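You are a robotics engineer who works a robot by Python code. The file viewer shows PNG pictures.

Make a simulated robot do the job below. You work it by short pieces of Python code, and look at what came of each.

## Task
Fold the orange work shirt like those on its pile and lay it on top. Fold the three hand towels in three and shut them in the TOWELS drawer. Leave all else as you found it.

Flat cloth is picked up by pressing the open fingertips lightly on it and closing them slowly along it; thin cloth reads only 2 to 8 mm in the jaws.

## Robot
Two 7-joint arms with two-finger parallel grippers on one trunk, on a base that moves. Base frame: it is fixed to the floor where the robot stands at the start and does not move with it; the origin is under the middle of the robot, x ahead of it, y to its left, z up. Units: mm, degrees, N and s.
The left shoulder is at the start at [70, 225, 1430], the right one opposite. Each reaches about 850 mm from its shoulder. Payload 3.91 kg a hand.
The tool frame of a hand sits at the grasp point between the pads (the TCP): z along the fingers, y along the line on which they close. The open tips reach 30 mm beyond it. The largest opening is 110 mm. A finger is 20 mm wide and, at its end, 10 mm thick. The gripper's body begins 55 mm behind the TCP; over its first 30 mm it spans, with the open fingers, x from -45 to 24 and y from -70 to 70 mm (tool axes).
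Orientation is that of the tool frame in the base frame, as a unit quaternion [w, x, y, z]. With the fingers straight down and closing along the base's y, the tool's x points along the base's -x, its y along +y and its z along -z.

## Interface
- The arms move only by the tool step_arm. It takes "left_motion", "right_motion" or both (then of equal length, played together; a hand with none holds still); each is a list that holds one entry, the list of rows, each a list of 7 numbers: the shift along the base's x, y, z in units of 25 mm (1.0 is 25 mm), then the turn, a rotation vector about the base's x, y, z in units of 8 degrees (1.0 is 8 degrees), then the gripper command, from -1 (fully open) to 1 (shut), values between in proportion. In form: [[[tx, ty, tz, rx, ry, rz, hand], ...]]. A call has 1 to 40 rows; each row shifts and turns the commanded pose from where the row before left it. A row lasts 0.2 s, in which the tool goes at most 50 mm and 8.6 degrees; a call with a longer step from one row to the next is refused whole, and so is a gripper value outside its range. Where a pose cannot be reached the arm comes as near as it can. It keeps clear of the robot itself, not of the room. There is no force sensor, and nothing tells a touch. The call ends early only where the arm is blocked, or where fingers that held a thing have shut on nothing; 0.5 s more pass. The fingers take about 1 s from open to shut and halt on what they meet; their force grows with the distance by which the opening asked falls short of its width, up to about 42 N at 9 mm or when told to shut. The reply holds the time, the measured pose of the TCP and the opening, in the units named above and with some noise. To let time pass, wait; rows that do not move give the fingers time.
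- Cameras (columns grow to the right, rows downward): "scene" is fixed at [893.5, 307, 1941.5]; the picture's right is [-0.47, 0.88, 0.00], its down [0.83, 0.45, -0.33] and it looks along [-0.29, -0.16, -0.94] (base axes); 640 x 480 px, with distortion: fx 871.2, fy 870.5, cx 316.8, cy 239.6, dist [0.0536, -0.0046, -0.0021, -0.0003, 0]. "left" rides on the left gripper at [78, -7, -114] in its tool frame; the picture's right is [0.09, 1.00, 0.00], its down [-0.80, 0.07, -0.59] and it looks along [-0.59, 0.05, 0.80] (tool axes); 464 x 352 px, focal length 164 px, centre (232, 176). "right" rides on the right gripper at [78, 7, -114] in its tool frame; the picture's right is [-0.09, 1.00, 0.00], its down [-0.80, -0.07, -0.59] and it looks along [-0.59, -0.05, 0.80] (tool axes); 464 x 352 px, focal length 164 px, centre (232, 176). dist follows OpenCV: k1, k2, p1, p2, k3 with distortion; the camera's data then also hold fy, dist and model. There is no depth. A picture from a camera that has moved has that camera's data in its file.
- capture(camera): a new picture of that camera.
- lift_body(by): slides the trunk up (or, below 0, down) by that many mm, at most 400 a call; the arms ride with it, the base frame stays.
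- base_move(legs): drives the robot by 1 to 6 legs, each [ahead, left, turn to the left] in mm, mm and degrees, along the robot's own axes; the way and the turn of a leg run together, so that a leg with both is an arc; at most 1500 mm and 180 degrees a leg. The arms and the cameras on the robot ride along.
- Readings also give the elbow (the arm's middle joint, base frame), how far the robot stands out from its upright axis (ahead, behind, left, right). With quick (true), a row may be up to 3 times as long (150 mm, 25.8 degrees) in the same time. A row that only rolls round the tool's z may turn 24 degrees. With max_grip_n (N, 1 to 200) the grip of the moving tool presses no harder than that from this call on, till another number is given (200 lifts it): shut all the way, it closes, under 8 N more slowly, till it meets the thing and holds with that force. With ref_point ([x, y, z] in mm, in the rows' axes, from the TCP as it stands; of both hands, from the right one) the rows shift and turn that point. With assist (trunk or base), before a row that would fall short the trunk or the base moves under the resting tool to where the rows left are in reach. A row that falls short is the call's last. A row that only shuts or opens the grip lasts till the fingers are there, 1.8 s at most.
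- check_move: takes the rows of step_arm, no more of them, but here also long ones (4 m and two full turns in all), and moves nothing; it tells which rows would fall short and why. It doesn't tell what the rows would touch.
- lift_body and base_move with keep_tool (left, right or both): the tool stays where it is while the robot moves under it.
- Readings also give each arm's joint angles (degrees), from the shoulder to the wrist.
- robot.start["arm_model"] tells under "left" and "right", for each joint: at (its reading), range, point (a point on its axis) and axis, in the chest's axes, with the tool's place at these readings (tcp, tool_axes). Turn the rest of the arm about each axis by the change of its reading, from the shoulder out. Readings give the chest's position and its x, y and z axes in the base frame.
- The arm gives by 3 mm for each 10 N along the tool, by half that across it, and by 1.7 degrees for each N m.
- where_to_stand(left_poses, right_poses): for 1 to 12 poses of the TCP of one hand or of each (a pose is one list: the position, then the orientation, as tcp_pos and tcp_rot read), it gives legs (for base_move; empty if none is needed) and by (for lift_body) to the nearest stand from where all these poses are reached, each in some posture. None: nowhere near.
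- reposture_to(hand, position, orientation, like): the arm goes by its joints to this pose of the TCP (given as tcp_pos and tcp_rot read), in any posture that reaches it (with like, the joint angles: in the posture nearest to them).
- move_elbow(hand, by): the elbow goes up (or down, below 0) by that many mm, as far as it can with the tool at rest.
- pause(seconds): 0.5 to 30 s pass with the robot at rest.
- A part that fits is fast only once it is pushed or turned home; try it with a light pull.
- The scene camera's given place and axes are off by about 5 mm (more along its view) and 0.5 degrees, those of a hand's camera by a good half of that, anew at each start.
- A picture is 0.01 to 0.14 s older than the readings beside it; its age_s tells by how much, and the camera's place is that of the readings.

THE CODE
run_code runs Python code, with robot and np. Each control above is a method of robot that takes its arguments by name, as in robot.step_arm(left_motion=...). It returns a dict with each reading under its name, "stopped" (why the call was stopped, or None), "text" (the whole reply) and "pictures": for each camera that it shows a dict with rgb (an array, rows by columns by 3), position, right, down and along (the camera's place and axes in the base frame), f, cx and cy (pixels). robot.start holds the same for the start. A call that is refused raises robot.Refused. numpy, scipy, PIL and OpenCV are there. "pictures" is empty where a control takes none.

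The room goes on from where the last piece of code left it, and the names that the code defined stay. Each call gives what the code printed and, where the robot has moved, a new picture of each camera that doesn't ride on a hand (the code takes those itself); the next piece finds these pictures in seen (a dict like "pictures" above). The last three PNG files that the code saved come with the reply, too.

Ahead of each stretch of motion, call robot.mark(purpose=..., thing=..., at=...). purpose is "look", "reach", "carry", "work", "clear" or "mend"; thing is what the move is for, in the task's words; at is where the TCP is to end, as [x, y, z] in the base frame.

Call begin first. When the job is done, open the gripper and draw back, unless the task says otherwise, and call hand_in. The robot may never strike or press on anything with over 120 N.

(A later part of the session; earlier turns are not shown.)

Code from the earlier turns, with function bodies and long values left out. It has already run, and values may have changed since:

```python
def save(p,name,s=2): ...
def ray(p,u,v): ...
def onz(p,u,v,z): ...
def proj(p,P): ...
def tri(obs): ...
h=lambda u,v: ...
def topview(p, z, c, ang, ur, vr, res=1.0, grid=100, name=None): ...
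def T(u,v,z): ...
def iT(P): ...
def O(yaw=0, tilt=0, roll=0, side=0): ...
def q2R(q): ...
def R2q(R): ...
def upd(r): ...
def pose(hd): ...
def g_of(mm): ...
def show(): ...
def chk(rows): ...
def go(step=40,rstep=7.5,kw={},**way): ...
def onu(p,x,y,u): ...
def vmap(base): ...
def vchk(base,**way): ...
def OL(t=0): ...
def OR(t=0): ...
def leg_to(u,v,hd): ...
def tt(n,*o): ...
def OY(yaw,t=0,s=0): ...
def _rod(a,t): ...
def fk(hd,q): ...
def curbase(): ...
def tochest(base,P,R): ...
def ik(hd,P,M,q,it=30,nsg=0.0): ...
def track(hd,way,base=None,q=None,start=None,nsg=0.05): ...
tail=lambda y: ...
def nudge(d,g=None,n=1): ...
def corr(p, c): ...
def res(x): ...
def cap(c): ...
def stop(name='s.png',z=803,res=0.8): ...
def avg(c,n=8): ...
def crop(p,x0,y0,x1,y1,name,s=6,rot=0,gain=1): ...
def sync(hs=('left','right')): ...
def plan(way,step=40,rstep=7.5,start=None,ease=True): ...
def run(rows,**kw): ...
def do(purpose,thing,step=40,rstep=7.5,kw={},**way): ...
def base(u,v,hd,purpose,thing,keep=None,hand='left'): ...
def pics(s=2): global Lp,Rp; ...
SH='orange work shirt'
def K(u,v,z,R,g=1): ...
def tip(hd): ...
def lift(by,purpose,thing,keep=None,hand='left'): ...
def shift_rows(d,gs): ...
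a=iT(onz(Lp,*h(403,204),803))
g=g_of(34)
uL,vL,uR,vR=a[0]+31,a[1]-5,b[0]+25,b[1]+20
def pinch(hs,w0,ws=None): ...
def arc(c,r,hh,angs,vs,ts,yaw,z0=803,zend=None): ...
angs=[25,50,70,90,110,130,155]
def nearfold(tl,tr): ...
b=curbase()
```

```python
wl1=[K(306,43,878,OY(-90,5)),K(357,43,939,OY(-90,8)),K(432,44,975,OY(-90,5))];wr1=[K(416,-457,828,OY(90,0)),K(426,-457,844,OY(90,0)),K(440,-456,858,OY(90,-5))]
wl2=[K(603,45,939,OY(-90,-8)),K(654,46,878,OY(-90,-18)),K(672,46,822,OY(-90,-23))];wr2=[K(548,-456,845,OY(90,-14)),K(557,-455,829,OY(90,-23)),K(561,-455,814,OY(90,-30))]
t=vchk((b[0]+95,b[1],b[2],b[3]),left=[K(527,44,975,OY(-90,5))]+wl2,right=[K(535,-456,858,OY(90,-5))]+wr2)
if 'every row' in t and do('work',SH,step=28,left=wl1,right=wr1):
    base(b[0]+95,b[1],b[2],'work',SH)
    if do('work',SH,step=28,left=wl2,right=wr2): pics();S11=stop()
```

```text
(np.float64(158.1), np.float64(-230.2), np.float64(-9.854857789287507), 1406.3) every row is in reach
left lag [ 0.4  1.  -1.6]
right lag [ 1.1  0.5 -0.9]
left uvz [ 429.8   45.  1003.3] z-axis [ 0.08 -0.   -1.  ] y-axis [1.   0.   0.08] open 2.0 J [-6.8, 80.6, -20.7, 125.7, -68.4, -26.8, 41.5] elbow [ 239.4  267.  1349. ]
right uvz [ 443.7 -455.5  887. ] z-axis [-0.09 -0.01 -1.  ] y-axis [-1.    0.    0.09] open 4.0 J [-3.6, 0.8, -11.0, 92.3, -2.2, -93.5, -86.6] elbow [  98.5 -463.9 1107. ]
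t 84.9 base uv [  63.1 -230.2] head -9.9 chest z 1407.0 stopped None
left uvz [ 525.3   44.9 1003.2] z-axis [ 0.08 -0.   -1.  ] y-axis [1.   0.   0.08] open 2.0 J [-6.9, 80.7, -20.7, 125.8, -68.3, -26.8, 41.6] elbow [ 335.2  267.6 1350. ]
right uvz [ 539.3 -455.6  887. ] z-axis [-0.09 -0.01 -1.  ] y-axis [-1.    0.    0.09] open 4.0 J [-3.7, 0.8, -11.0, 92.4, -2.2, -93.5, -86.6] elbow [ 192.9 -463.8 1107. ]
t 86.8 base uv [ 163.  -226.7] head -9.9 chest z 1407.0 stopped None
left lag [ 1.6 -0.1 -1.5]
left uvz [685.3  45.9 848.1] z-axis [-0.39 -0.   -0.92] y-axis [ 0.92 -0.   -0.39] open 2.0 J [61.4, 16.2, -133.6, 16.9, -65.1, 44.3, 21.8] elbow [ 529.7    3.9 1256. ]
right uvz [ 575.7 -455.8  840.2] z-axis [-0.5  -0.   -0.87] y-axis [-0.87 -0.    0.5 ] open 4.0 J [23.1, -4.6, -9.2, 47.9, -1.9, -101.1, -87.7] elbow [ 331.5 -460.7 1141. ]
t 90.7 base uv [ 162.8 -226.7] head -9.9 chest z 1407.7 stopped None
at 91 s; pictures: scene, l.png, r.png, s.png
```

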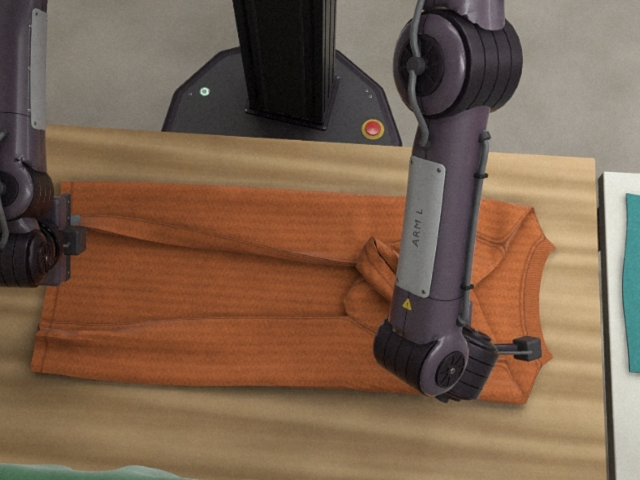

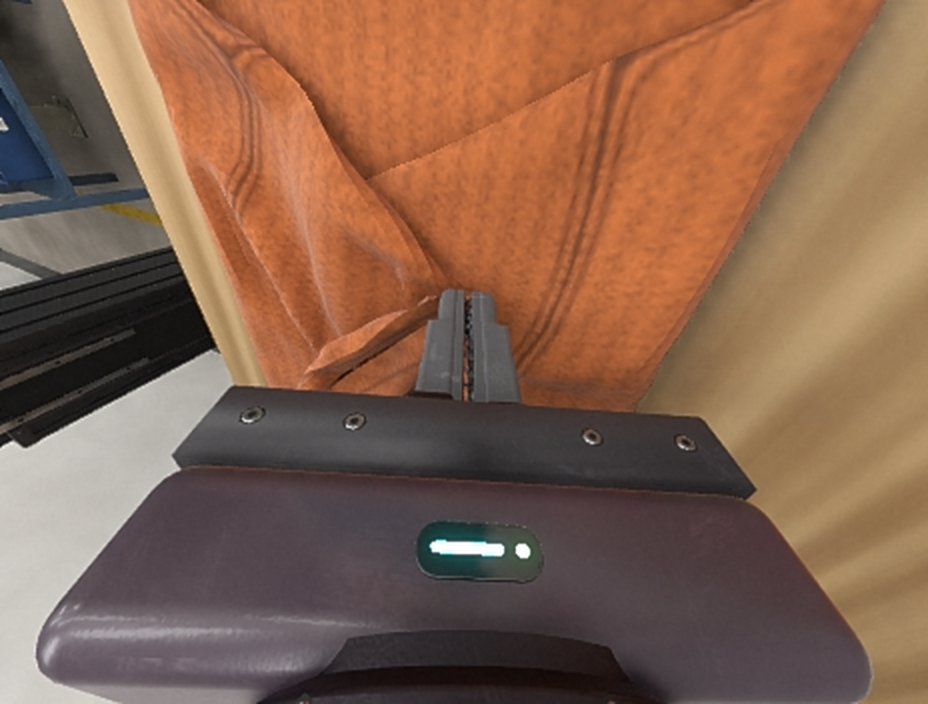

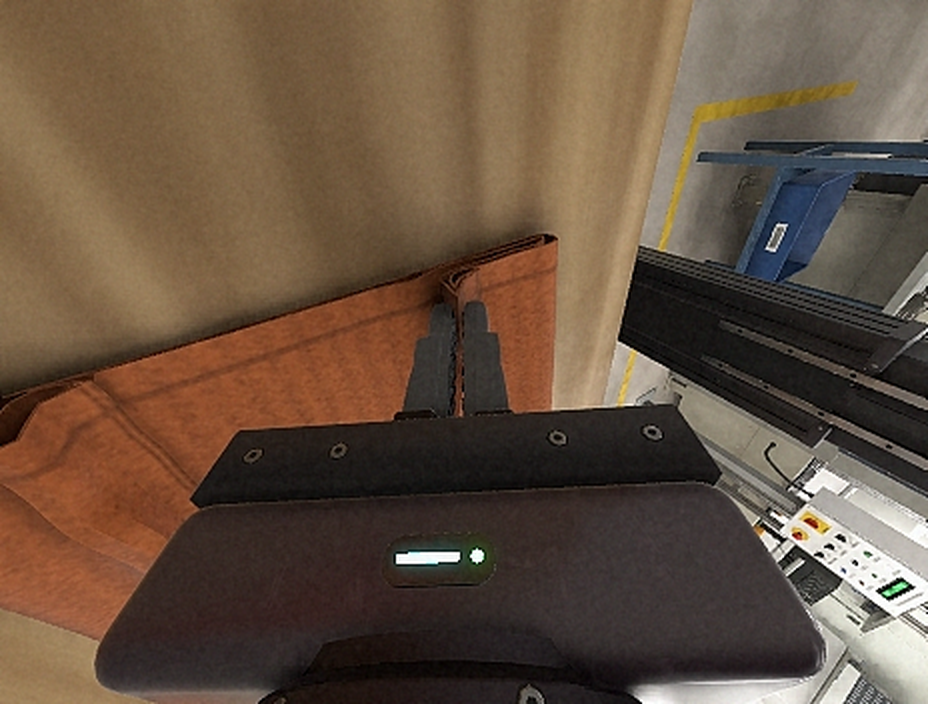

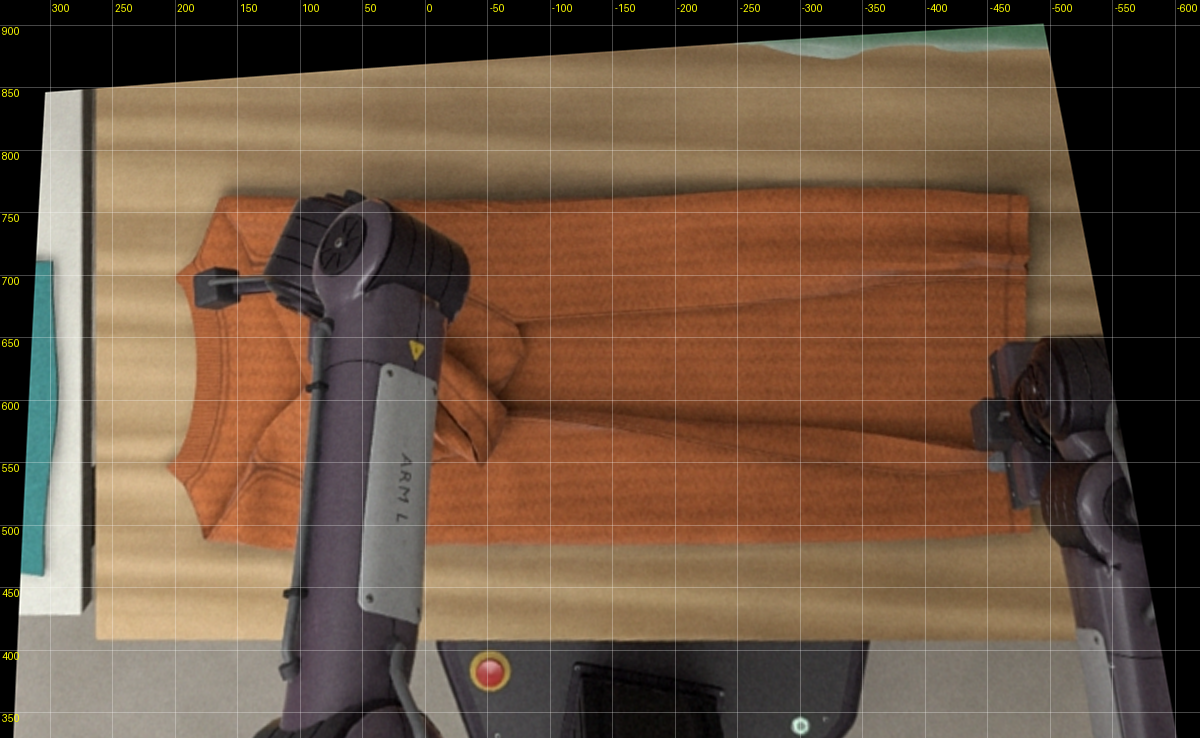

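```python
g=g_of(30)
robot.mark(purpose='clear',thing=SH,at=T(700,46,900).tolist())
run({hd:shift_rows(T(8,0,5),[g_of(18),g_of(30)])+shift_rows(T(0,0,0),[g]) for hd in('left','right')})
ok=do('clear',SH,step=20,left=[K(715,46,826,OY(-90,-8),g),K(725,46,880,OY(-90,0),g)],right=[K(590,-455,817,OY(90,-12),g),K(618,-455,815,OY(90,-3),g),K(625,-455,870,OY(90,0),g)])
pics();S11=stop()
```

```text
Traceback (most recent call last):
  File "code40", line 5, in <module>
    ok=do('clear',SH,step=20,left=[K(715,46,826,OY(-90,-8),g),K(725,46,880,OY(-90,0),g)],right=[K(590,-455,817,OY(90,-12),g),K(618,-455,815,OY(90,-3),g),K(625,-455,870,OY(90,0),g)])
  File "code26", line 21, in do
    rows=plan(way,step,rstep);N=len(next(iter(rows.values())))
  File "code26", line 6, in plan
    def plan(way,step=40,rstep=7.5,start=None,ease=True): return _plan(way,step,rstep,start or CMD,ease)
                                                                 ~~~~~^^^^^^^^^^^^^^^^^^^^^^^^^^^^^^^^^^
  File "code4", line 38, in plan
    P=np.array([k[0] for k in K[hd]]);Pi=np.stack([np.interp(t,s,P[:,j]) for j in range(3)],1)
                                                   ~~~~~~~~~^^^^^^^^^^^^
ValueError: fp and xp are not of the same length.
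at 92 s; pictures: scene
```

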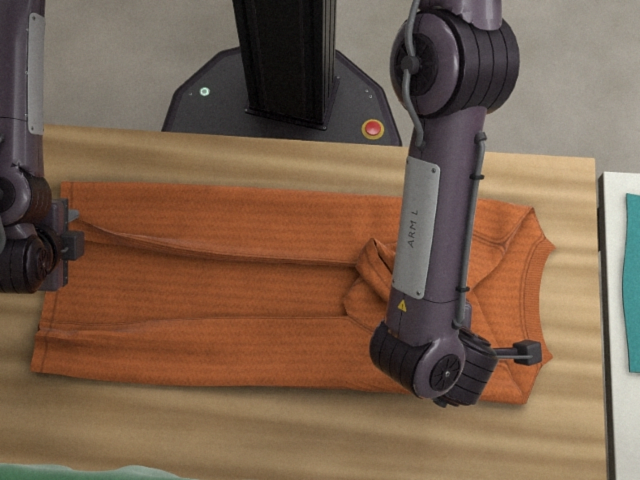

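```python
ok=do('clear',SH,step=20,left=[K(700,46,826,OY(-90,-14),g),K(722,46,828,OY(-90,-5),g),K(725,46,880,OY(-90,3),g)],right=[K(590,-455,817,OY(90,-12),g),K(618,-455,815,OY(90,-3),g),K(625,-455,870,OY(90,0),g)])
pics();S11=stop()
```

```text
left uvz [722.7  44.9 910. ] z-axis [ 0.05 -0.   -1.  ] y-axis [ 1.   -0.    0.05] open 30.0 J [68.2, 51.4, -102.0, 71.4, -55.3, -5.3, 30.0] elbow [ 493.1  165.4 1328. ]
right uvz [ 624.2 -456.2  900.1] z-axis [-0.  0. -1.] y-axis [-1. -0.  0.] open 30.0 J [9.0, -1.7, -10.1, 80.5, -3.7, -89.5, -86.2] elbow [ 260.  -463.5 1114. ]
t 95.2 base uv [ 162.8 -226.7] head -9.9 chest z 1407.2 stopped None
at 95 s; pictures: scene, l.png, r.png, s.png
```

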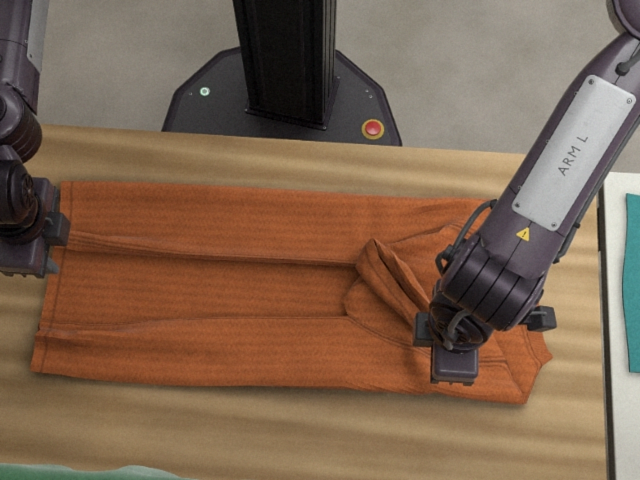

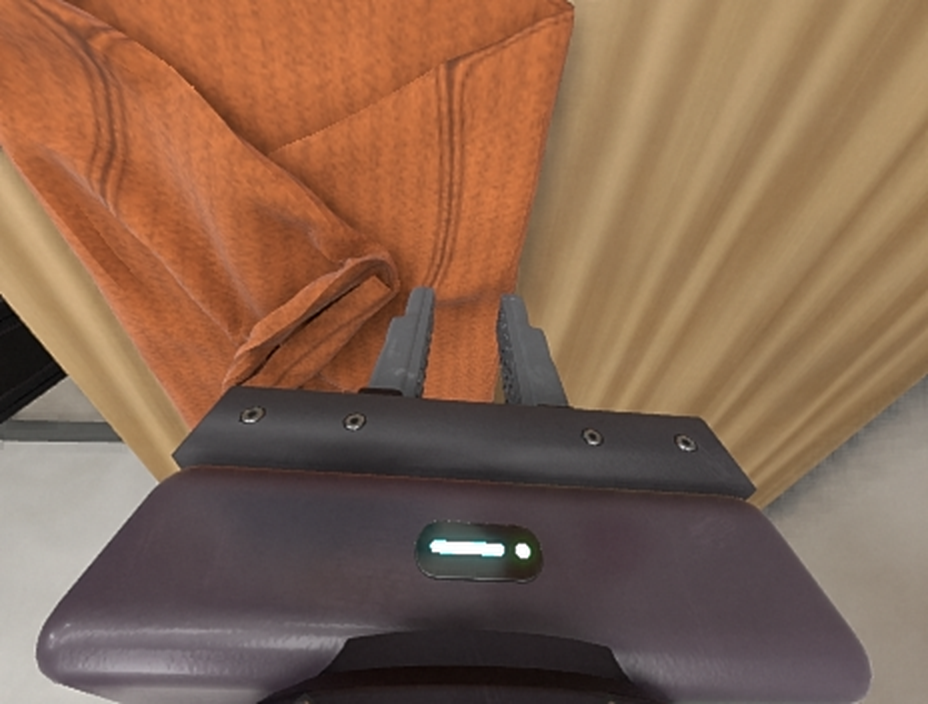

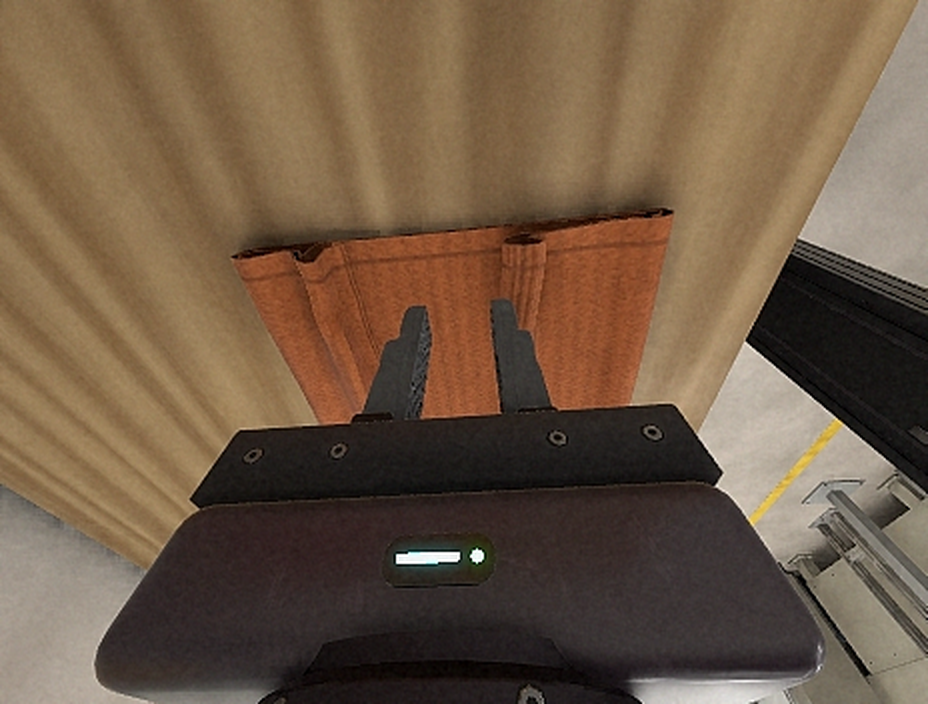

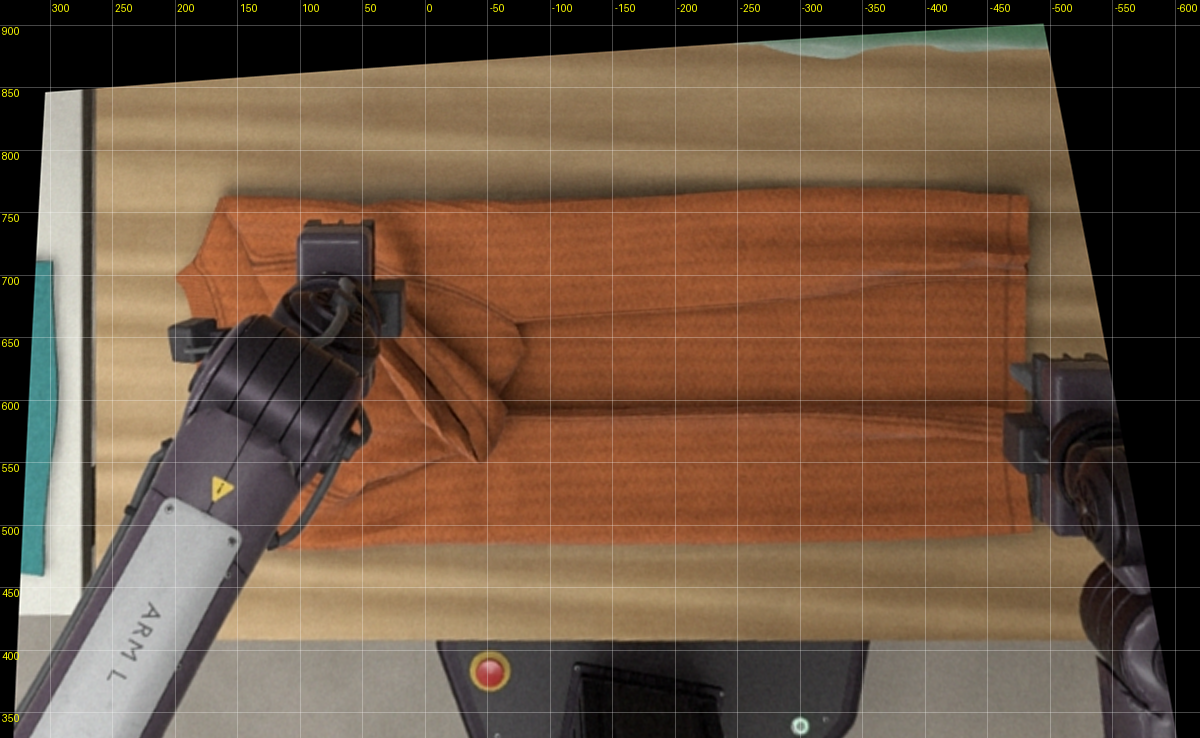

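```python
La,Sa=avg('left',6),avg('scene',6)
crop(La,90,100,220,205,'l.png',8,0,1.4);crop(Sa,330,210,460,350,'s.png',7,0,1.4)
for a,b in(((236,353),(373,238)),((221,386),(355,263)),((380,277),(418,322))):
    X,e=tri([(La,*h(*a)),(Sa,*b)]);print(iT(X),e)
```

```text
[554.6 -43.9 811.5] [2.0, 2.0]
[579.6 -56.9 839.4] [20.7, 20.7]
[667.4  22.8 805.5] [2.4, 2.4]
at 95 s; pictures: l.png, s.png
```

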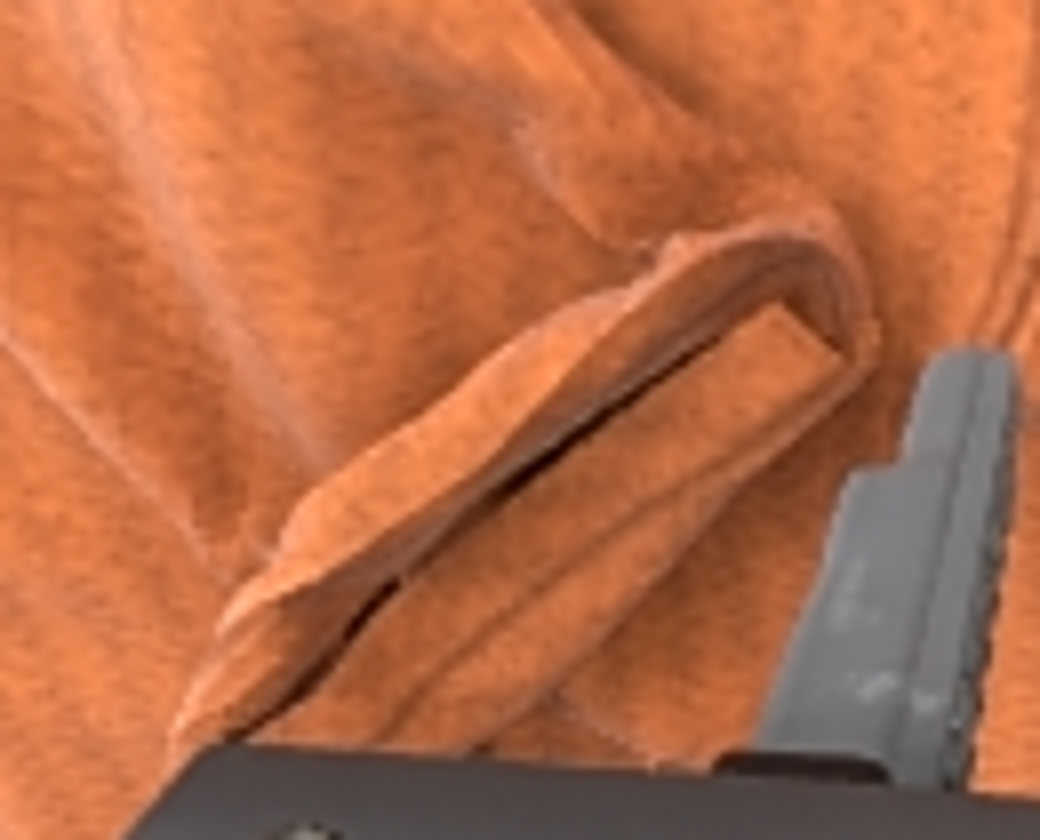

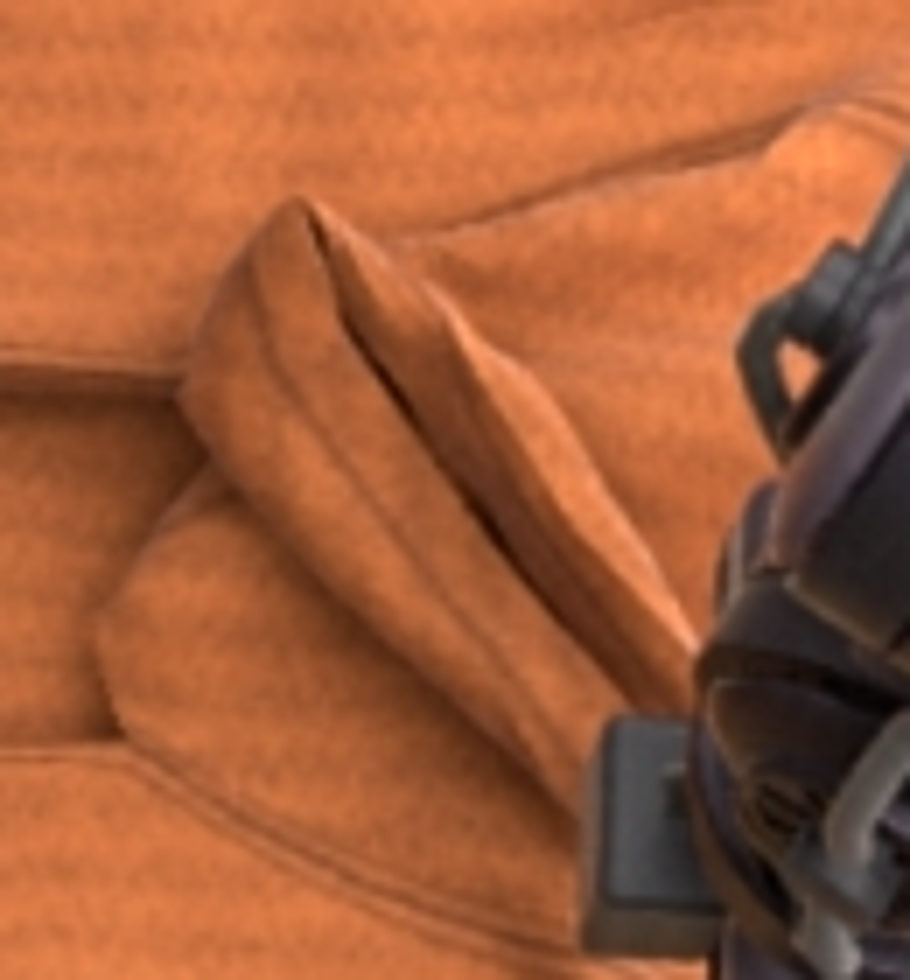

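```python
g=g_of(40)
wl=[K(620,50,865,OY(-55),g),K(578,22,840,OY(-42),g),K(578,20,817,OY(-42),g)]
wr=[K(590,-420,880,OY(60),g),K(560,-385,885,OY(40),g),K(550,-370,885,OY(30),g)]
if do('reach',SH,step=30,left=wl,right=wr):
    do('work',SH,step=14,left=[K(620,-17,816,OY(-42),g),K(662,-53,819,OY(-42),g),K(680,-66,835,OY(-42),g),K(680,-40,880,OY(-30),g)])
    pics();S12=stop()
```

```text
left uvz [577.8  19.8 848.1] z-axis [-0.  0. -1.] y-axis [ 0.67  0.74 -0.  ] open 39.9 J [51.6, 59.0, -98.3, 91.0, -47.7, -19.5, 83.9] elbow [ 444.8  199.3 1298. ]
right uvz [ 550.2 -370.1  915.7] z-axis [ 0. -0. -1.] y-axis [-0.5   0.86 -0.  ] open 39.9 J [-0.5, 2.3, -31.9, 94.8, 28.7, -93.2, -37.0] elbow [ 206.5 -467.8 1107. ]
t 98.3 base uv [ 162.8 -226.7] head -9.9 chest z 1406.8 stopped None
left uvz [679.4 -40.6 911.1] z-axis [ 0.01 -0.   -1.  ] y-axis [0.5  0.87 0.  ] open 39.9 J [60.2, 46.9, -89.5, 79.4, -64.3, -15.8, 98.8] elbow [ 495.1  148.  1298. ]
right uvz [ 550.2 -370.1  915.6] z-axis [ 0. -0. -1.] y-axis [-0.5   0.86 -0.  ] open 39.9 J [-0.6, 2.4, -32.0, 94.9, 28.7, -93.2, -36.9] elbow [ 206.1 -468.7 1107. ]
t 101.8 base uv [ 162.8 -226.7] head -9.9 chest z 1406.7 stopped None
at 102 s; pictures: scene, l.png, r.png, s.png
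```

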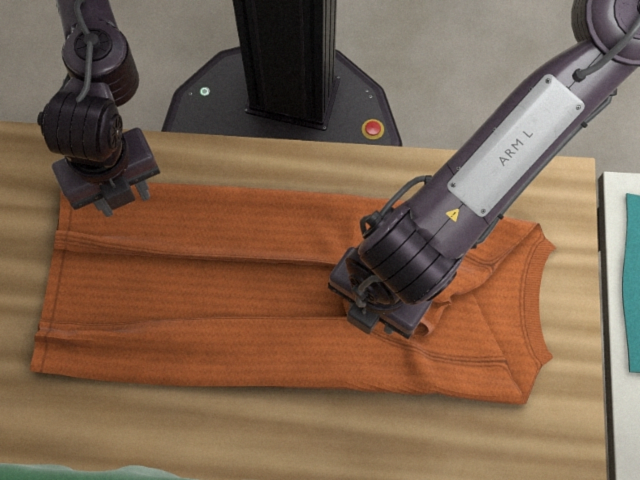

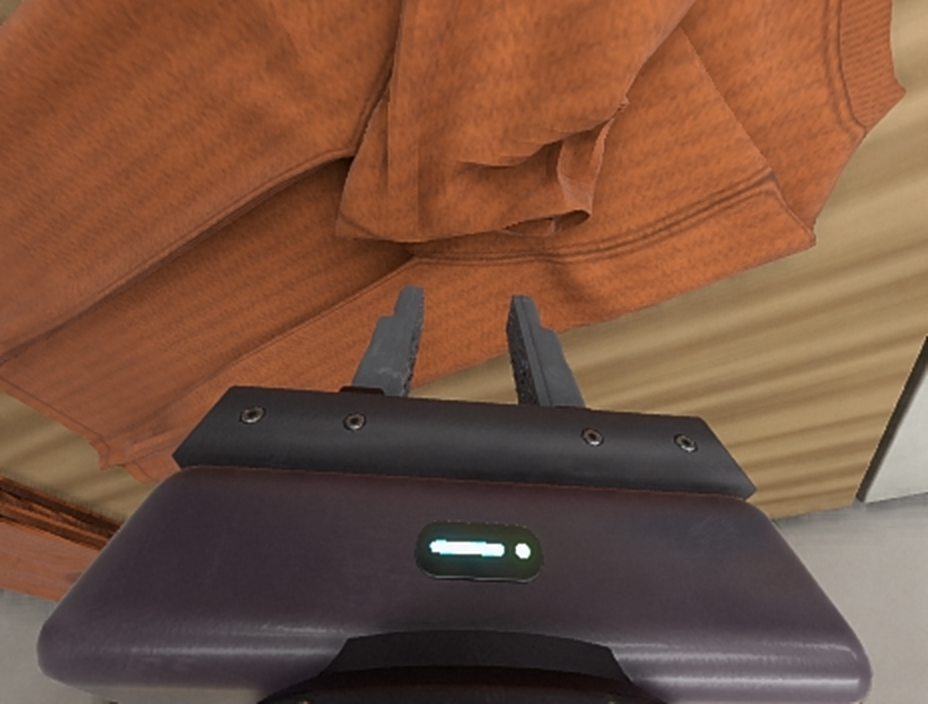

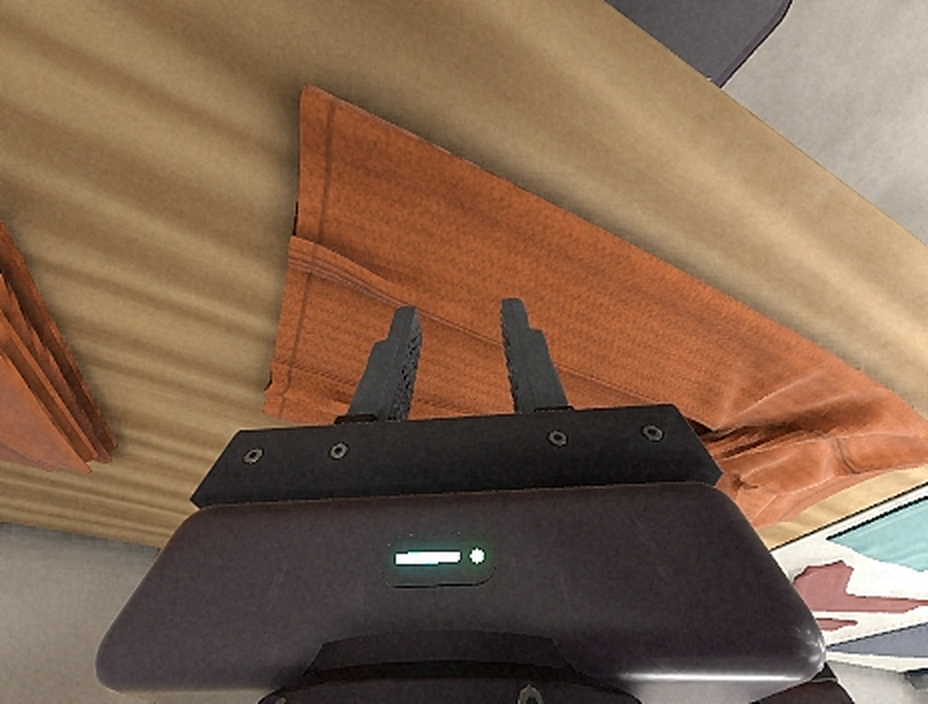

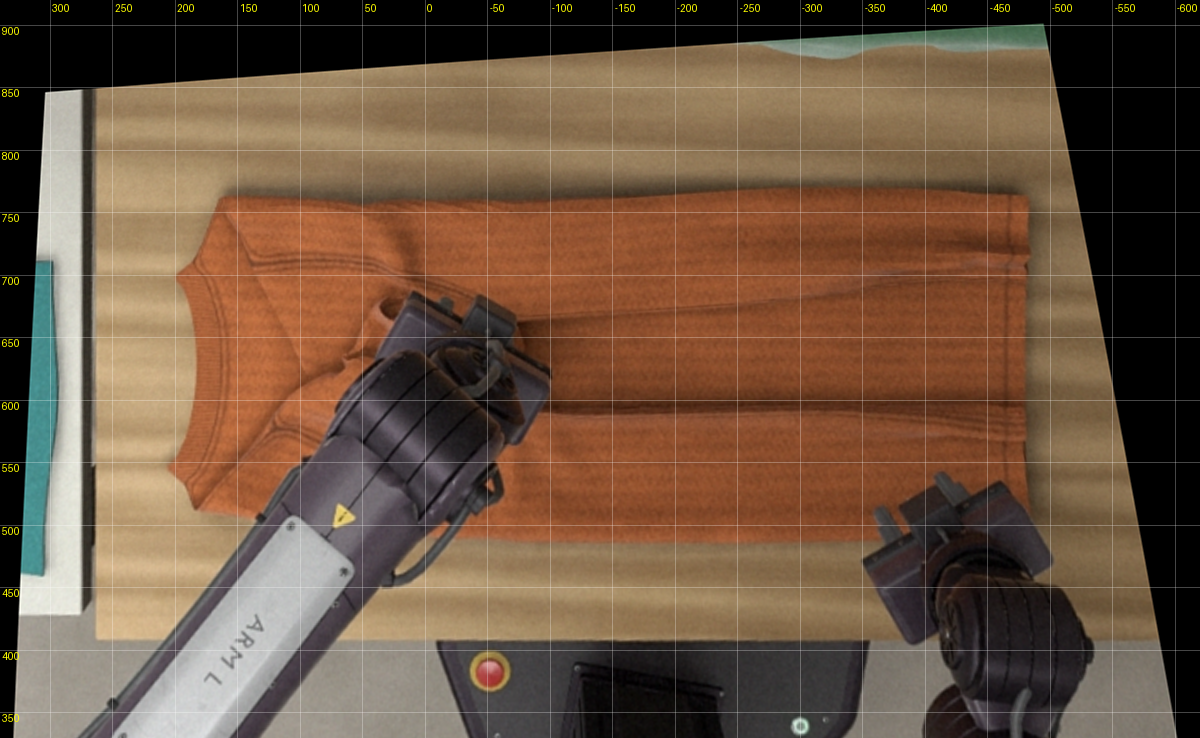

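```python
base(200,-40,-22,'reach',SH);pics();S12=stop()
```

```text
left uvz [746.1  33.2 910.8] z-axis [ 0.  0. -1.] y-axis [0.67 0.74 0.  ] open 39.9 J [60.3, 46.5, -89.5, 79.1, -64.7, -15.9, 98.9] elbow [ 605.6  253.9 1298. ]
right uvz [ 549.9 -262.2  915.8] z-axis [ 0. -0. -1.] y-axis [-0.31  0.95 -0.  ] open 39.9 J [-0.6, 2.5, -31.9, 95.0, 28.7, -93.3, -37.0] elbow [ 193.1 -286.1 1107. ]
t 104.1 base uv [200.2 -43.9] head -22.3 chest z 1406.8 stopped None
at 104 s; pictures: scene, l.png, r.png, s.png
```

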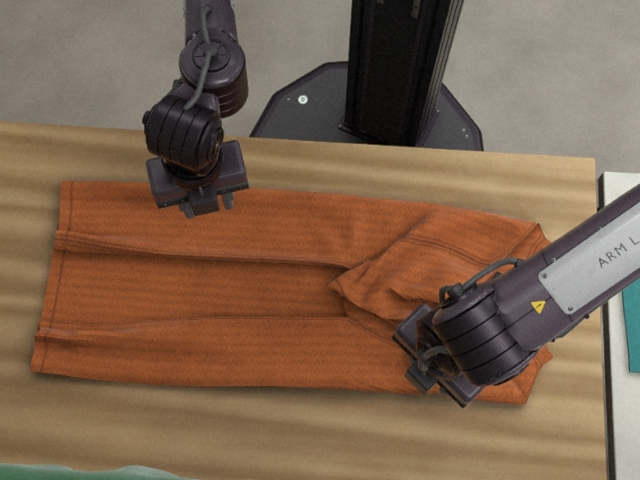

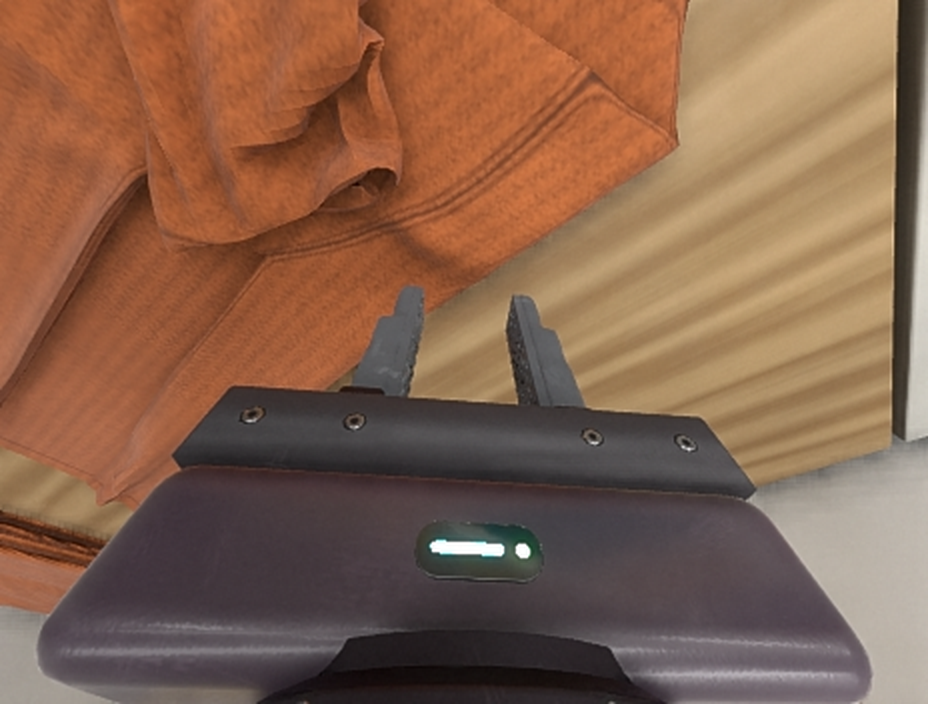

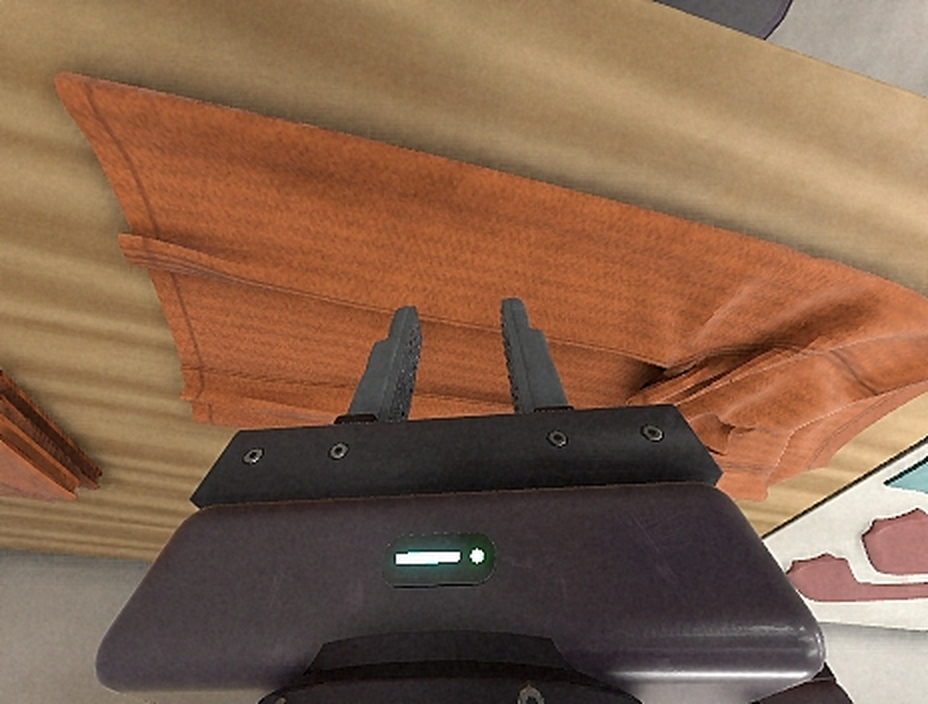

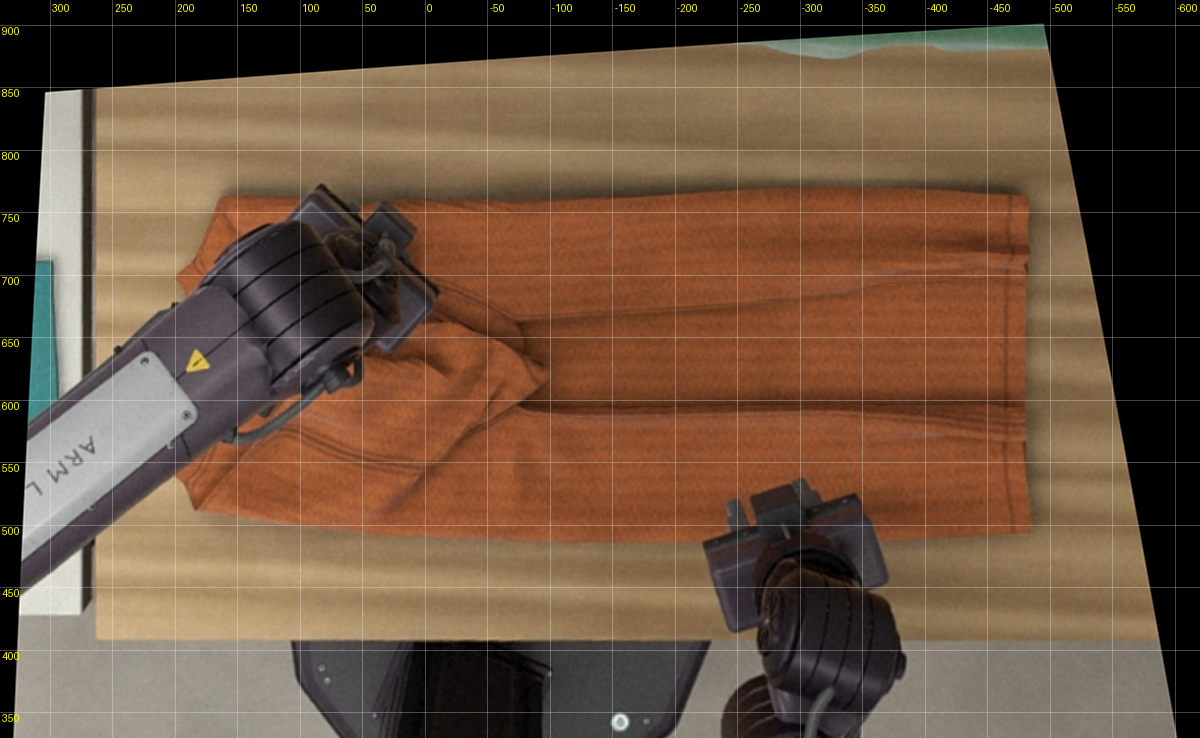

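```python
g=g_of(40)
def halffold(yl,yr=0,ts=35):
    a=[K(724,148,830,OY(yl,0,-2.5),g),K(724,148,803,OY(yl,0,-2.5),g),K(724,128,900,OY(yl,0,0)),K(724,80,975,OY(yl,5,0)),K(724,15,1020,OY(yl,10,5))]
    b=[K(522,159,830,OY(yr,0,-2.5),g),K(522,159,803,OY(yr,0,-2.5),g),K(522,139,900,OY(yr,0,0)),K(522,91,975,OY(yr,5,0)),K(522,26,1020,OY(yr,10,5))]
    c=[K(724,-285,1020,OY(yl,10,5)),K(724,-370,960,OY(yl,5,15)),K(724,-415,890,OY(yl,0,27)),K(724,-430,820,OY(yl,0,ts))]
    d=[K(522,-274,1020,OY(yr,10,5)),K(522,-375,960,OY(yr,5,15)),K(522,-424,890,OY(yr,0,27)),K(522,-441,820,OY(yr,0,ts))]
    return a,b,c,d
b0=curbase()
for yl in(0,-180):
    a,b,c,d=halffold(yl)
    pre=[K(735,90,870,OY(-21 if yl==0 else -110),g)]
    f=lambda k:(k[0]+T(0,300,0),k[1],k[2])
    vchk(None,left=pre+a+[f(k) for k in c[1:]],right=[K(540,50,870,OY(5),g)]+b+[f(k) for k in d[1:]])
```

```text
None left hand would fall short: row 9 (row 9: joint 3 at its end (1 is at the shoulder); short by 75.0 mm and 8.0 degrees; the last pose is in reach with the trunk moved by -50.0 mm; with assist the robot looks for a place from which the rows are in reach)
right hand would fall short: row 1, 2, 3, 4, 5, 6, 8, 9 (row 1: the arm would meet the robot's body; short by 101.0 mm and 4.0 degrees; another posture of the arm reaches the last pose; with assist the robot looks for a place from which the rows are in reach)
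None left hand would fall short: row 9 (row 9: joint 3 at its end (1 is at the shoulder); short by 75.0 mm and 8.0 degrees; the last pose is in reach with the trunk moved by -50.0 mm; with assist the robot looks for a place from which the rows are in reach)
right hand would fall short: row 1, 2, 3, 4, 5, 6, 8, 9 (row 1: the arm would meet the robot's body; short by 98.0 mm and 4.0 degrees; another posture of the arm reaches the last pose; with assist the robot looks for a place from which the rows are in reach)
at 104 s; pictures: scene
```

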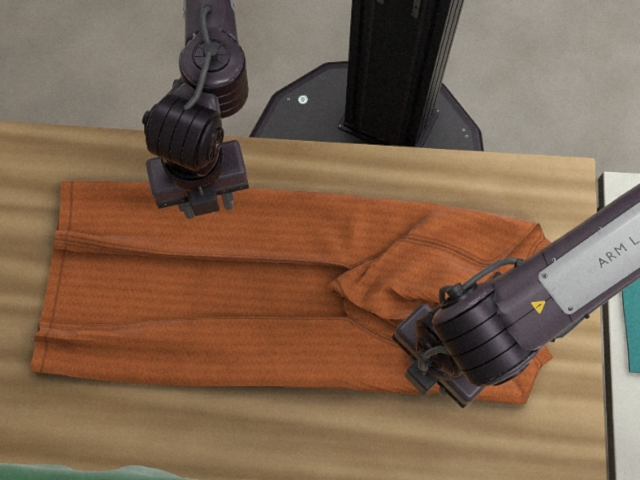

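```python
a,b,c,d=halffold(0)
for bb in [(200,-44,-22,1407),(150,20,-22,1407),(150,60,-15,1380),(170,0,-5,1380),(200,-44,0,1380),(200,-44,10,1380),(130,100,-22,1380)]:
    vchk(bb,right=[K(560,50,870,OY(5),g)]+b[:2])
    vchk(bb,left=[K(735,90,870,OY(-21),g)]+a,right=[K(540,50,870,OY(5),g)]+b);print()
```

```text
(200, -44, -22, 1407) right hand would fall short: row 1, 2, 3 (row 1: the arm would meet the robot's body; short by 122.0 mm and 5.0 degrees; no clear posture reaches the last pose from here; it does with the base 0.0 mm ahead and 200.0 to the left; with assist the robot looks for a place from which the rows are in reach)
(200, -44, -22, 1407) right hand would fall short: row 1, 2, 3, 4, 5, 6 (row 1: the arm would meet the robot's body; short by 100.0 mm and 4.0 degrees; the last pose is in reach with the trunk moved by -100.0 mm; with assist the robot looks for a place from which the rows are in reach)

(150, 20, -22, 1407) right hand would fall short: row 1, 2, 3 (row 1: the arm would meet the robot's body; short by 106.0 mm and 5.0 degrees; no clear posture reaches the last pose from here; it does with the base 141.0 mm ahead and 141.0 to the left; with assist the robot looks for a place from which the rows are in reach)
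(150, 20, -22, 1407) right hand would fall short: row 1, 2, 3, 4, 5, 6 (row 1: the arm would meet the robot's body; short by 84.0 mm and 4.0 degrees; another posture of the arm reaches the last pose; with assist the robot looks for a place from which the rows are in reach)

(150, 60, -15, 1380) right hand would fall short: row 1, 2, 3 (row 1: the arm would meet the robot's body; short by 42.0 mm and 5.0 degrees; no clear posture reaches the last pose from here; it does with the base 71.0 mm ahead and 71.0 to the left; it does with the tool turned by [13.0, -7.0, 0.0] degrees about the base axes; with assist the robot looks for a place from which the rows are in reach)
(150, 60, -15, 1380) right hand would fall short: row 1, 2, 3, 4, 5, 6 (row 1: the arm would meet the robot's body; short by 10.0 mm and 1.0 degrees; another posture of the arm reaches the last pose; with assist the robot looks for a place from which the rows are in reach)

(170, 0, -5, 1380) right hand would fall short: row 1, 2, 3 (row 1: the arm would meet the robot's body; short by 10.0 mm and 2.0 degrees; no clear posture reaches the last pose from here; it does with the base 71.0 mm ahead and 71.0 to the left; it does with the tool turned by [15.0, 2.0, 0.0] degrees about the base axes; with assist the robot looks for a place from which the rows are in reach)
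(170, 0, -5, 1380) right hand would fall short: row 2, 3, 4, 5 (row 2: the arm would meet the robot's body; short by 99.0 mm and 5.0 degrees; another posture of the arm reaches the last pose; with assist the robot looks for a place from which the rows are in reach)

(200, -44, 0, 1380) right hand would fall short: row 2, 3 (row 2: the arm would meet the robot's body; short by 123.0 mm and 6.0 degrees; no clear posture reaches the last pose from here; it does with the base 71.0 mm ahead and 71.0 to the left; it does with the tool turned by [30.0, 1.0, 0.0] degrees about the base axes; with assist the robot looks for a place from which the rows are in reach)
(200, -44, 0, 1380) right hand would fall short: row 2, 3, 4, 5 (row 2: the arm would meet the robot's body; short by 99.0 mm and 5.0 degrees; another posture of the arm reaches the last pose; with assist the robot looks for a place from which the rows are in reach)

(200, -44, 10, 1380) right hand would fall short: row 2, 3 (row 2: the arm would meet the robot's body; short by 52.0 mm and 2.0 degrees; the last pose is in reach with the trunk moved by -250.0 mm; with assist the robot looks for a place from which the rows are in reach)
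(200, -44, 10, 1380) right hand would fall short: row 2, 3, 4 (row 2: the arm would meet the robot's body; short by 50.0 mm and 2.0 degrees; another posture of the arm reaches the last pose; with assist the robot looks for a place from which the rows are in reach)

(130, 100, -22, 1380) right hand would fall short: row 1, 2, 3 (row 1: the arm would meet the robot's body; short by 69.0 mm and 5.0 degrees; no clear posture reaches the last pose from here; it does with the base 71.0 mm ahead and 71.0 to the left; it does with the tool turned by [27.0, 12.0, 0.0] degrees about the base axes; with assist the robot looks for a place from which the rows are in reach)
(130, 100, -22, 1380) right hand would fall short: row 1, 2, 3, 4, 5, 6 (row 1: the arm would meet the robot's body; short by 53.0 mm and 4.0 degrees; another posture of the arm reaches the last pose; with assist the robot looks for a place from which the rows are in reach)
at 104 s; pictures: scene
```

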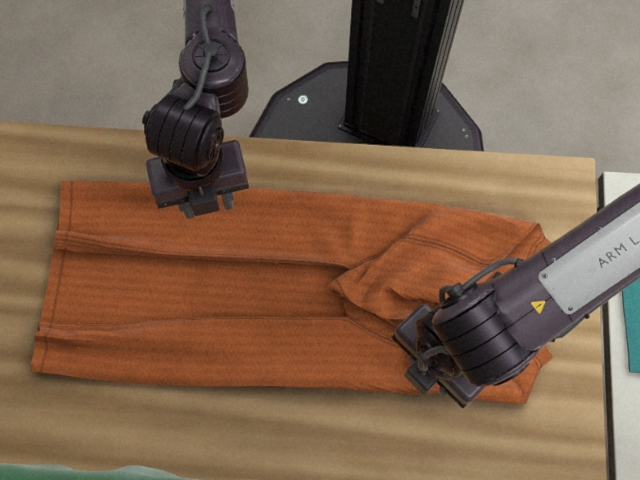

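```python
def Cp(x,y,z,R,g=0):
    b=curbase();a=np.radians(b[2]);return K(b[0]+x*np.cos(a)-y*np.sin(a),b[1]+x*np.sin(a)+y*np.cos(a),z,R,g)
for x in(250,330,450,560):
    print(x,end=' ');vchk(None,right=[Cp(x,-100,830,OY(0)),Cp(x,300,830,OY(0))])
for x in(250,330,450,560):
    print(x,end=' ');vchk(None,left=[Cp(450,520,900,OY(-42)),Cp(450,520,900,OY(-42))],right=[Cp(x,-100,830,OY(0)),Cp(x,300,830,OY(0))])
```

```text
250 None right hand would fall short: row 2 (row 2: the arm would meet the robot's body; short by 150.0 mm and 0.0 degrees; no clear posture reaches the last pose from here; it does with the base 0.0 mm ahead and 200.0 to the left; with assist the robot looks for a place from which the rows are in reach)
330 None right hand would fall short: row 2 (row 2: the arm would meet the robot's body; short by 188.0 mm and 0.0 degrees; no clear posture reaches the last pose from here; it does with the base 0.0 mm ahead and 200.0 to the left; with assist the robot looks for a place from which the rows are in reach)
450 None right hand would fall short: row 2 (row 2: the arm would meet the robot's body; short by 236.0 mm and 0.0 degrees; no clear posture reaches the last pose from here; it does with the base 0.0 mm ahead and 200.0 to the left; with assist the robot looks for a place from which the rows are in reach)
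560 None right hand would fall short: row 2 (row 2: the arm would meet the robot's body; short by 287.0 mm and 0.0 degrees; no clear posture reaches the last pose from here; it does with the base 141.0 mm ahead and 141.0 to the left and the trunk moved by -150.0; with assist the robot looks for a place from which the rows are in reach)
250 None right hand would fall short: row 2 (row 2: the arm would meet the robot's body; short by 150.0 mm and 0.0 degrees; no clear posture reaches the last pose from here; it does with the base 0.0 mm ahead and 200.0 to the left; with assist the robot looks for a place from which the rows are in reach)
330 None right hand would fall short: row 2 (row 2: the arm would meet the robot's body; short by 188.0 mm and 0.0 degrees; no clear posture reaches the last pose from here; it does with the base 0.0 mm ahead and 200.0 to the left; with assist the robot looks for a place from which the rows are in reach)
450 None right hand would fall short: row 2 (row 2: the arm would meet the robot's body; short by 236.0 mm and 0.0 degrees; no clear posture reaches the last pose from here; it does with the base 0.0 mm ahead and 200.0 to the left; with assist the robot looks for a place from which the rows are in reach)
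560 None right hand would fall short: row 2 (row 2: the arm would meet the robot's body; short by 287.0 mm and 0.0 degrees; no clear posture reaches the last pose from here; it does with the base 141.0 mm ahead and 141.0 to the left and the trunk moved by -150.0; with assist the robot looks for a place from which the rows are in reach)
at 104 s; pictures: scene
```

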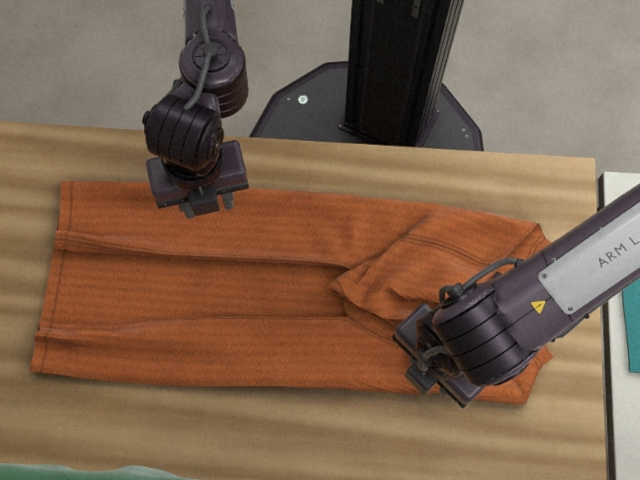

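```python
def halffold(ts=30,tf=10,sf=10):
    fa=[K(724,148,840,OY(0,0,-2.5),g),K(724,148,803,OY(0,0,-2.5),g),K(724,128,900,OY(0,0,0)),K(724,80,975,OY(0,tf/2,sf/2)),K(724,15,1025,OY(0,tf,sf))]
    na=[K(530,159,840,OY(0,0,-2.5),g),K(530,159,803,OY(0,0,-2.5),g),K(530,139,900,OY(0,0,0)),K(530,91,975,OY(0,tf/2,sf/2)),K(530,26,1025,OY(0,tf,sf))]
    fb=[K(724,-285,1025,OY(0,tf,sf)),K(724,-370,960,OY(0,tf/2,ts*.6)),K(724,-415,890,OY(0,0,ts*.85)),K(724,-430,820,OY(0,0,ts))]
    nb=[K(530,-274,1025,OY(0,tf,sf)),K(530,-375,960,OY(0,tf/2,ts*.6)),K(530,-424,890,OY(0,0,ts*.85)),K(530,-441,820,OY(0,0,ts))]
    return fa,na,fb,nb
for bb,ride in [((290,-230,45,1330),330),((290,-230,45,1400),330),((290,-250,50,1300),360),((270,-200,35,1330),360)]:
  for ts,tf,sf in((30,12,15),(20,12,15)):
    fa,na,fb,nb=halffold(ts,tf,sf);f=lambda k:(k[0]+T(0,ride,0),k[1],k[2])
    vchk(bb,left=na+[f(k) for k in nb[1:]],right=fa+[f(k) for k in fb[1:]])
```

```text
(290, -230, 45, 1330) left hand would fall short: row 7, 8 (row 7: the arm would meet the robot's body; short by 65.0 mm and 7.0 degrees; no clear posture reaches the last pose from here; it does with the base 0.0 mm ahead and -100.0 to the left; it does with the tool turned by [-18.0, -19.0, -15.0] degrees about the base axes; with assist the robot looks for a place from which the rows are in reach)
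right hand would fall short: row 7, 8 (row 7: the arm would meet the robot's body; short by 79.0 mm and 9.0 degrees; another posture of the arm reaches the last pose; with assist the robot looks for a place from which the rows are in reach)
(290, -230, 45, 1330) left hand would fall short: row 7, 8 (row 7: the arm would meet the robot's body; short by 20.0 mm and 2.0 degrees; the last pose is in reach with the trunk moved by -600.0 mm; with assist the robot looks for a place from which the rows are in reach)
right hand would fall short: row 7, 8 (row 7: the arm would meet the robot's body; short by 40.0 mm and 4.0 degrees; another posture of the arm reaches the last pose; with assist the robot looks for a place from which the rows are in reach)
(290, -230, 45, 1400) left hand would fall short: row 7, 8 (row 7: the arm would meet the robot's body; short by 65.0 mm and 7.0 degrees; another posture of the arm reaches the last pose; with assist the robot looks for a place from which the rows are in reach)
right hand would fall short: row 6, 7, 8 (row 6: the arm would meet the robot's body; short by 13.0 mm and 1.0 degrees; another posture of the arm reaches the last pose; with assist the robot looks for a place from which the rows are in reach)
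(290, -230, 45, 1400) left hand would fall short: row 7, 8 (row 7: the arm would meet the other arm; short by 22.0 mm and 2.0 degrees; no clear posture reaches the last pose from here; it does with the base 100.0 mm ahead and 0.0 to the left; it does with the tool turned by [1.0, -15.0, -4.0] degrees about the base axes; with assist the robot looks for a place from which the rows are in reach)
right hand would fall short: row 7 (row 7: the arm would meet the robot's body; short by 60.0 mm and 6.0 degrees; another posture of the arm reaches the last pose; with assist the robot looks for a place from which the rows are in reach)
(290, -250, 50, 1300) left hand would fall short: row 7, 8 (row 7: the arm would meet the robot's body; short by 44.0 mm and 5.0 degrees; no clear posture reaches the last pose from here; it does with the base 0.0 mm ahead and -100.0 to the left; it does with the tool turned by [1.0, -28.0, -11.0] degrees about the base axes; with assist the robot looks for a place from which the rows are in reach)
right hand would fall short: row 7, 8 (row 7: the arm would meet the robot's body; short by 43.0 mm and 5.0 degrees; another posture of the arm reaches the last pose; with assist the robot looks for a place from which the rows are in reach)
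(290, -250, 50, 1300) left hand would fall short: row 8 (row 8: the arm would meet the robot's body; short by 58.0 mm and 3.0 degrees; the last pose is in reach with the trunk moved by -400.0 mm; with assist the robot looks for a place from which the rows are in reach)
right hand would fall short: row 8 (row 8: the arm would meet the robot's body; short by 71.0 mm and 3.0 degrees; another posture of the arm reaches the last pose; with assist the robot looks for a place from which the rows are in reach)
(270, -200, 35, 1330) left hand would fall short: row 6, 7, 8 (row 6: joint 5, 7 at its end (1 is at the shoulder); short by 49.0 mm and 4.0 degrees; no clear posture reaches the last pose from here; it does with the base 0.0 mm ahead and -100.0 to the left; it does with the tool turned by [8.0, -27.0, -11.0] degrees about the base axes; with assist the robot looks for a place from which the rows are in reach)
right hand would fall short: row 4, 5, 6, 7, 8 (row 4: the arm would meet the robot's body; short by 77.0 mm and 8.0 degrees; another posture of the arm reaches the last pose; with assist the robot looks for a place from which the rows are in reach)
(270, -200, 35, 1330) left hand would fall short: row 7, 8 (row 7: the arm would meet the other arm; short by 53.0 mm and 5.0 degrees; the last pose is in reach with the trunk moved by -400.0 mm; with assist the robot looks for a place from which the rows are in reach)
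right hand would fall short: row 4, 5, 6, 7 (row 4: the arm would meet the robot's body; short by 77.0 mm and 8.0 degrees; another posture of the arm reaches the last pose; with assist the robot looks for a place from which the rows are in reach)
at 104 s; pictures: scene
```

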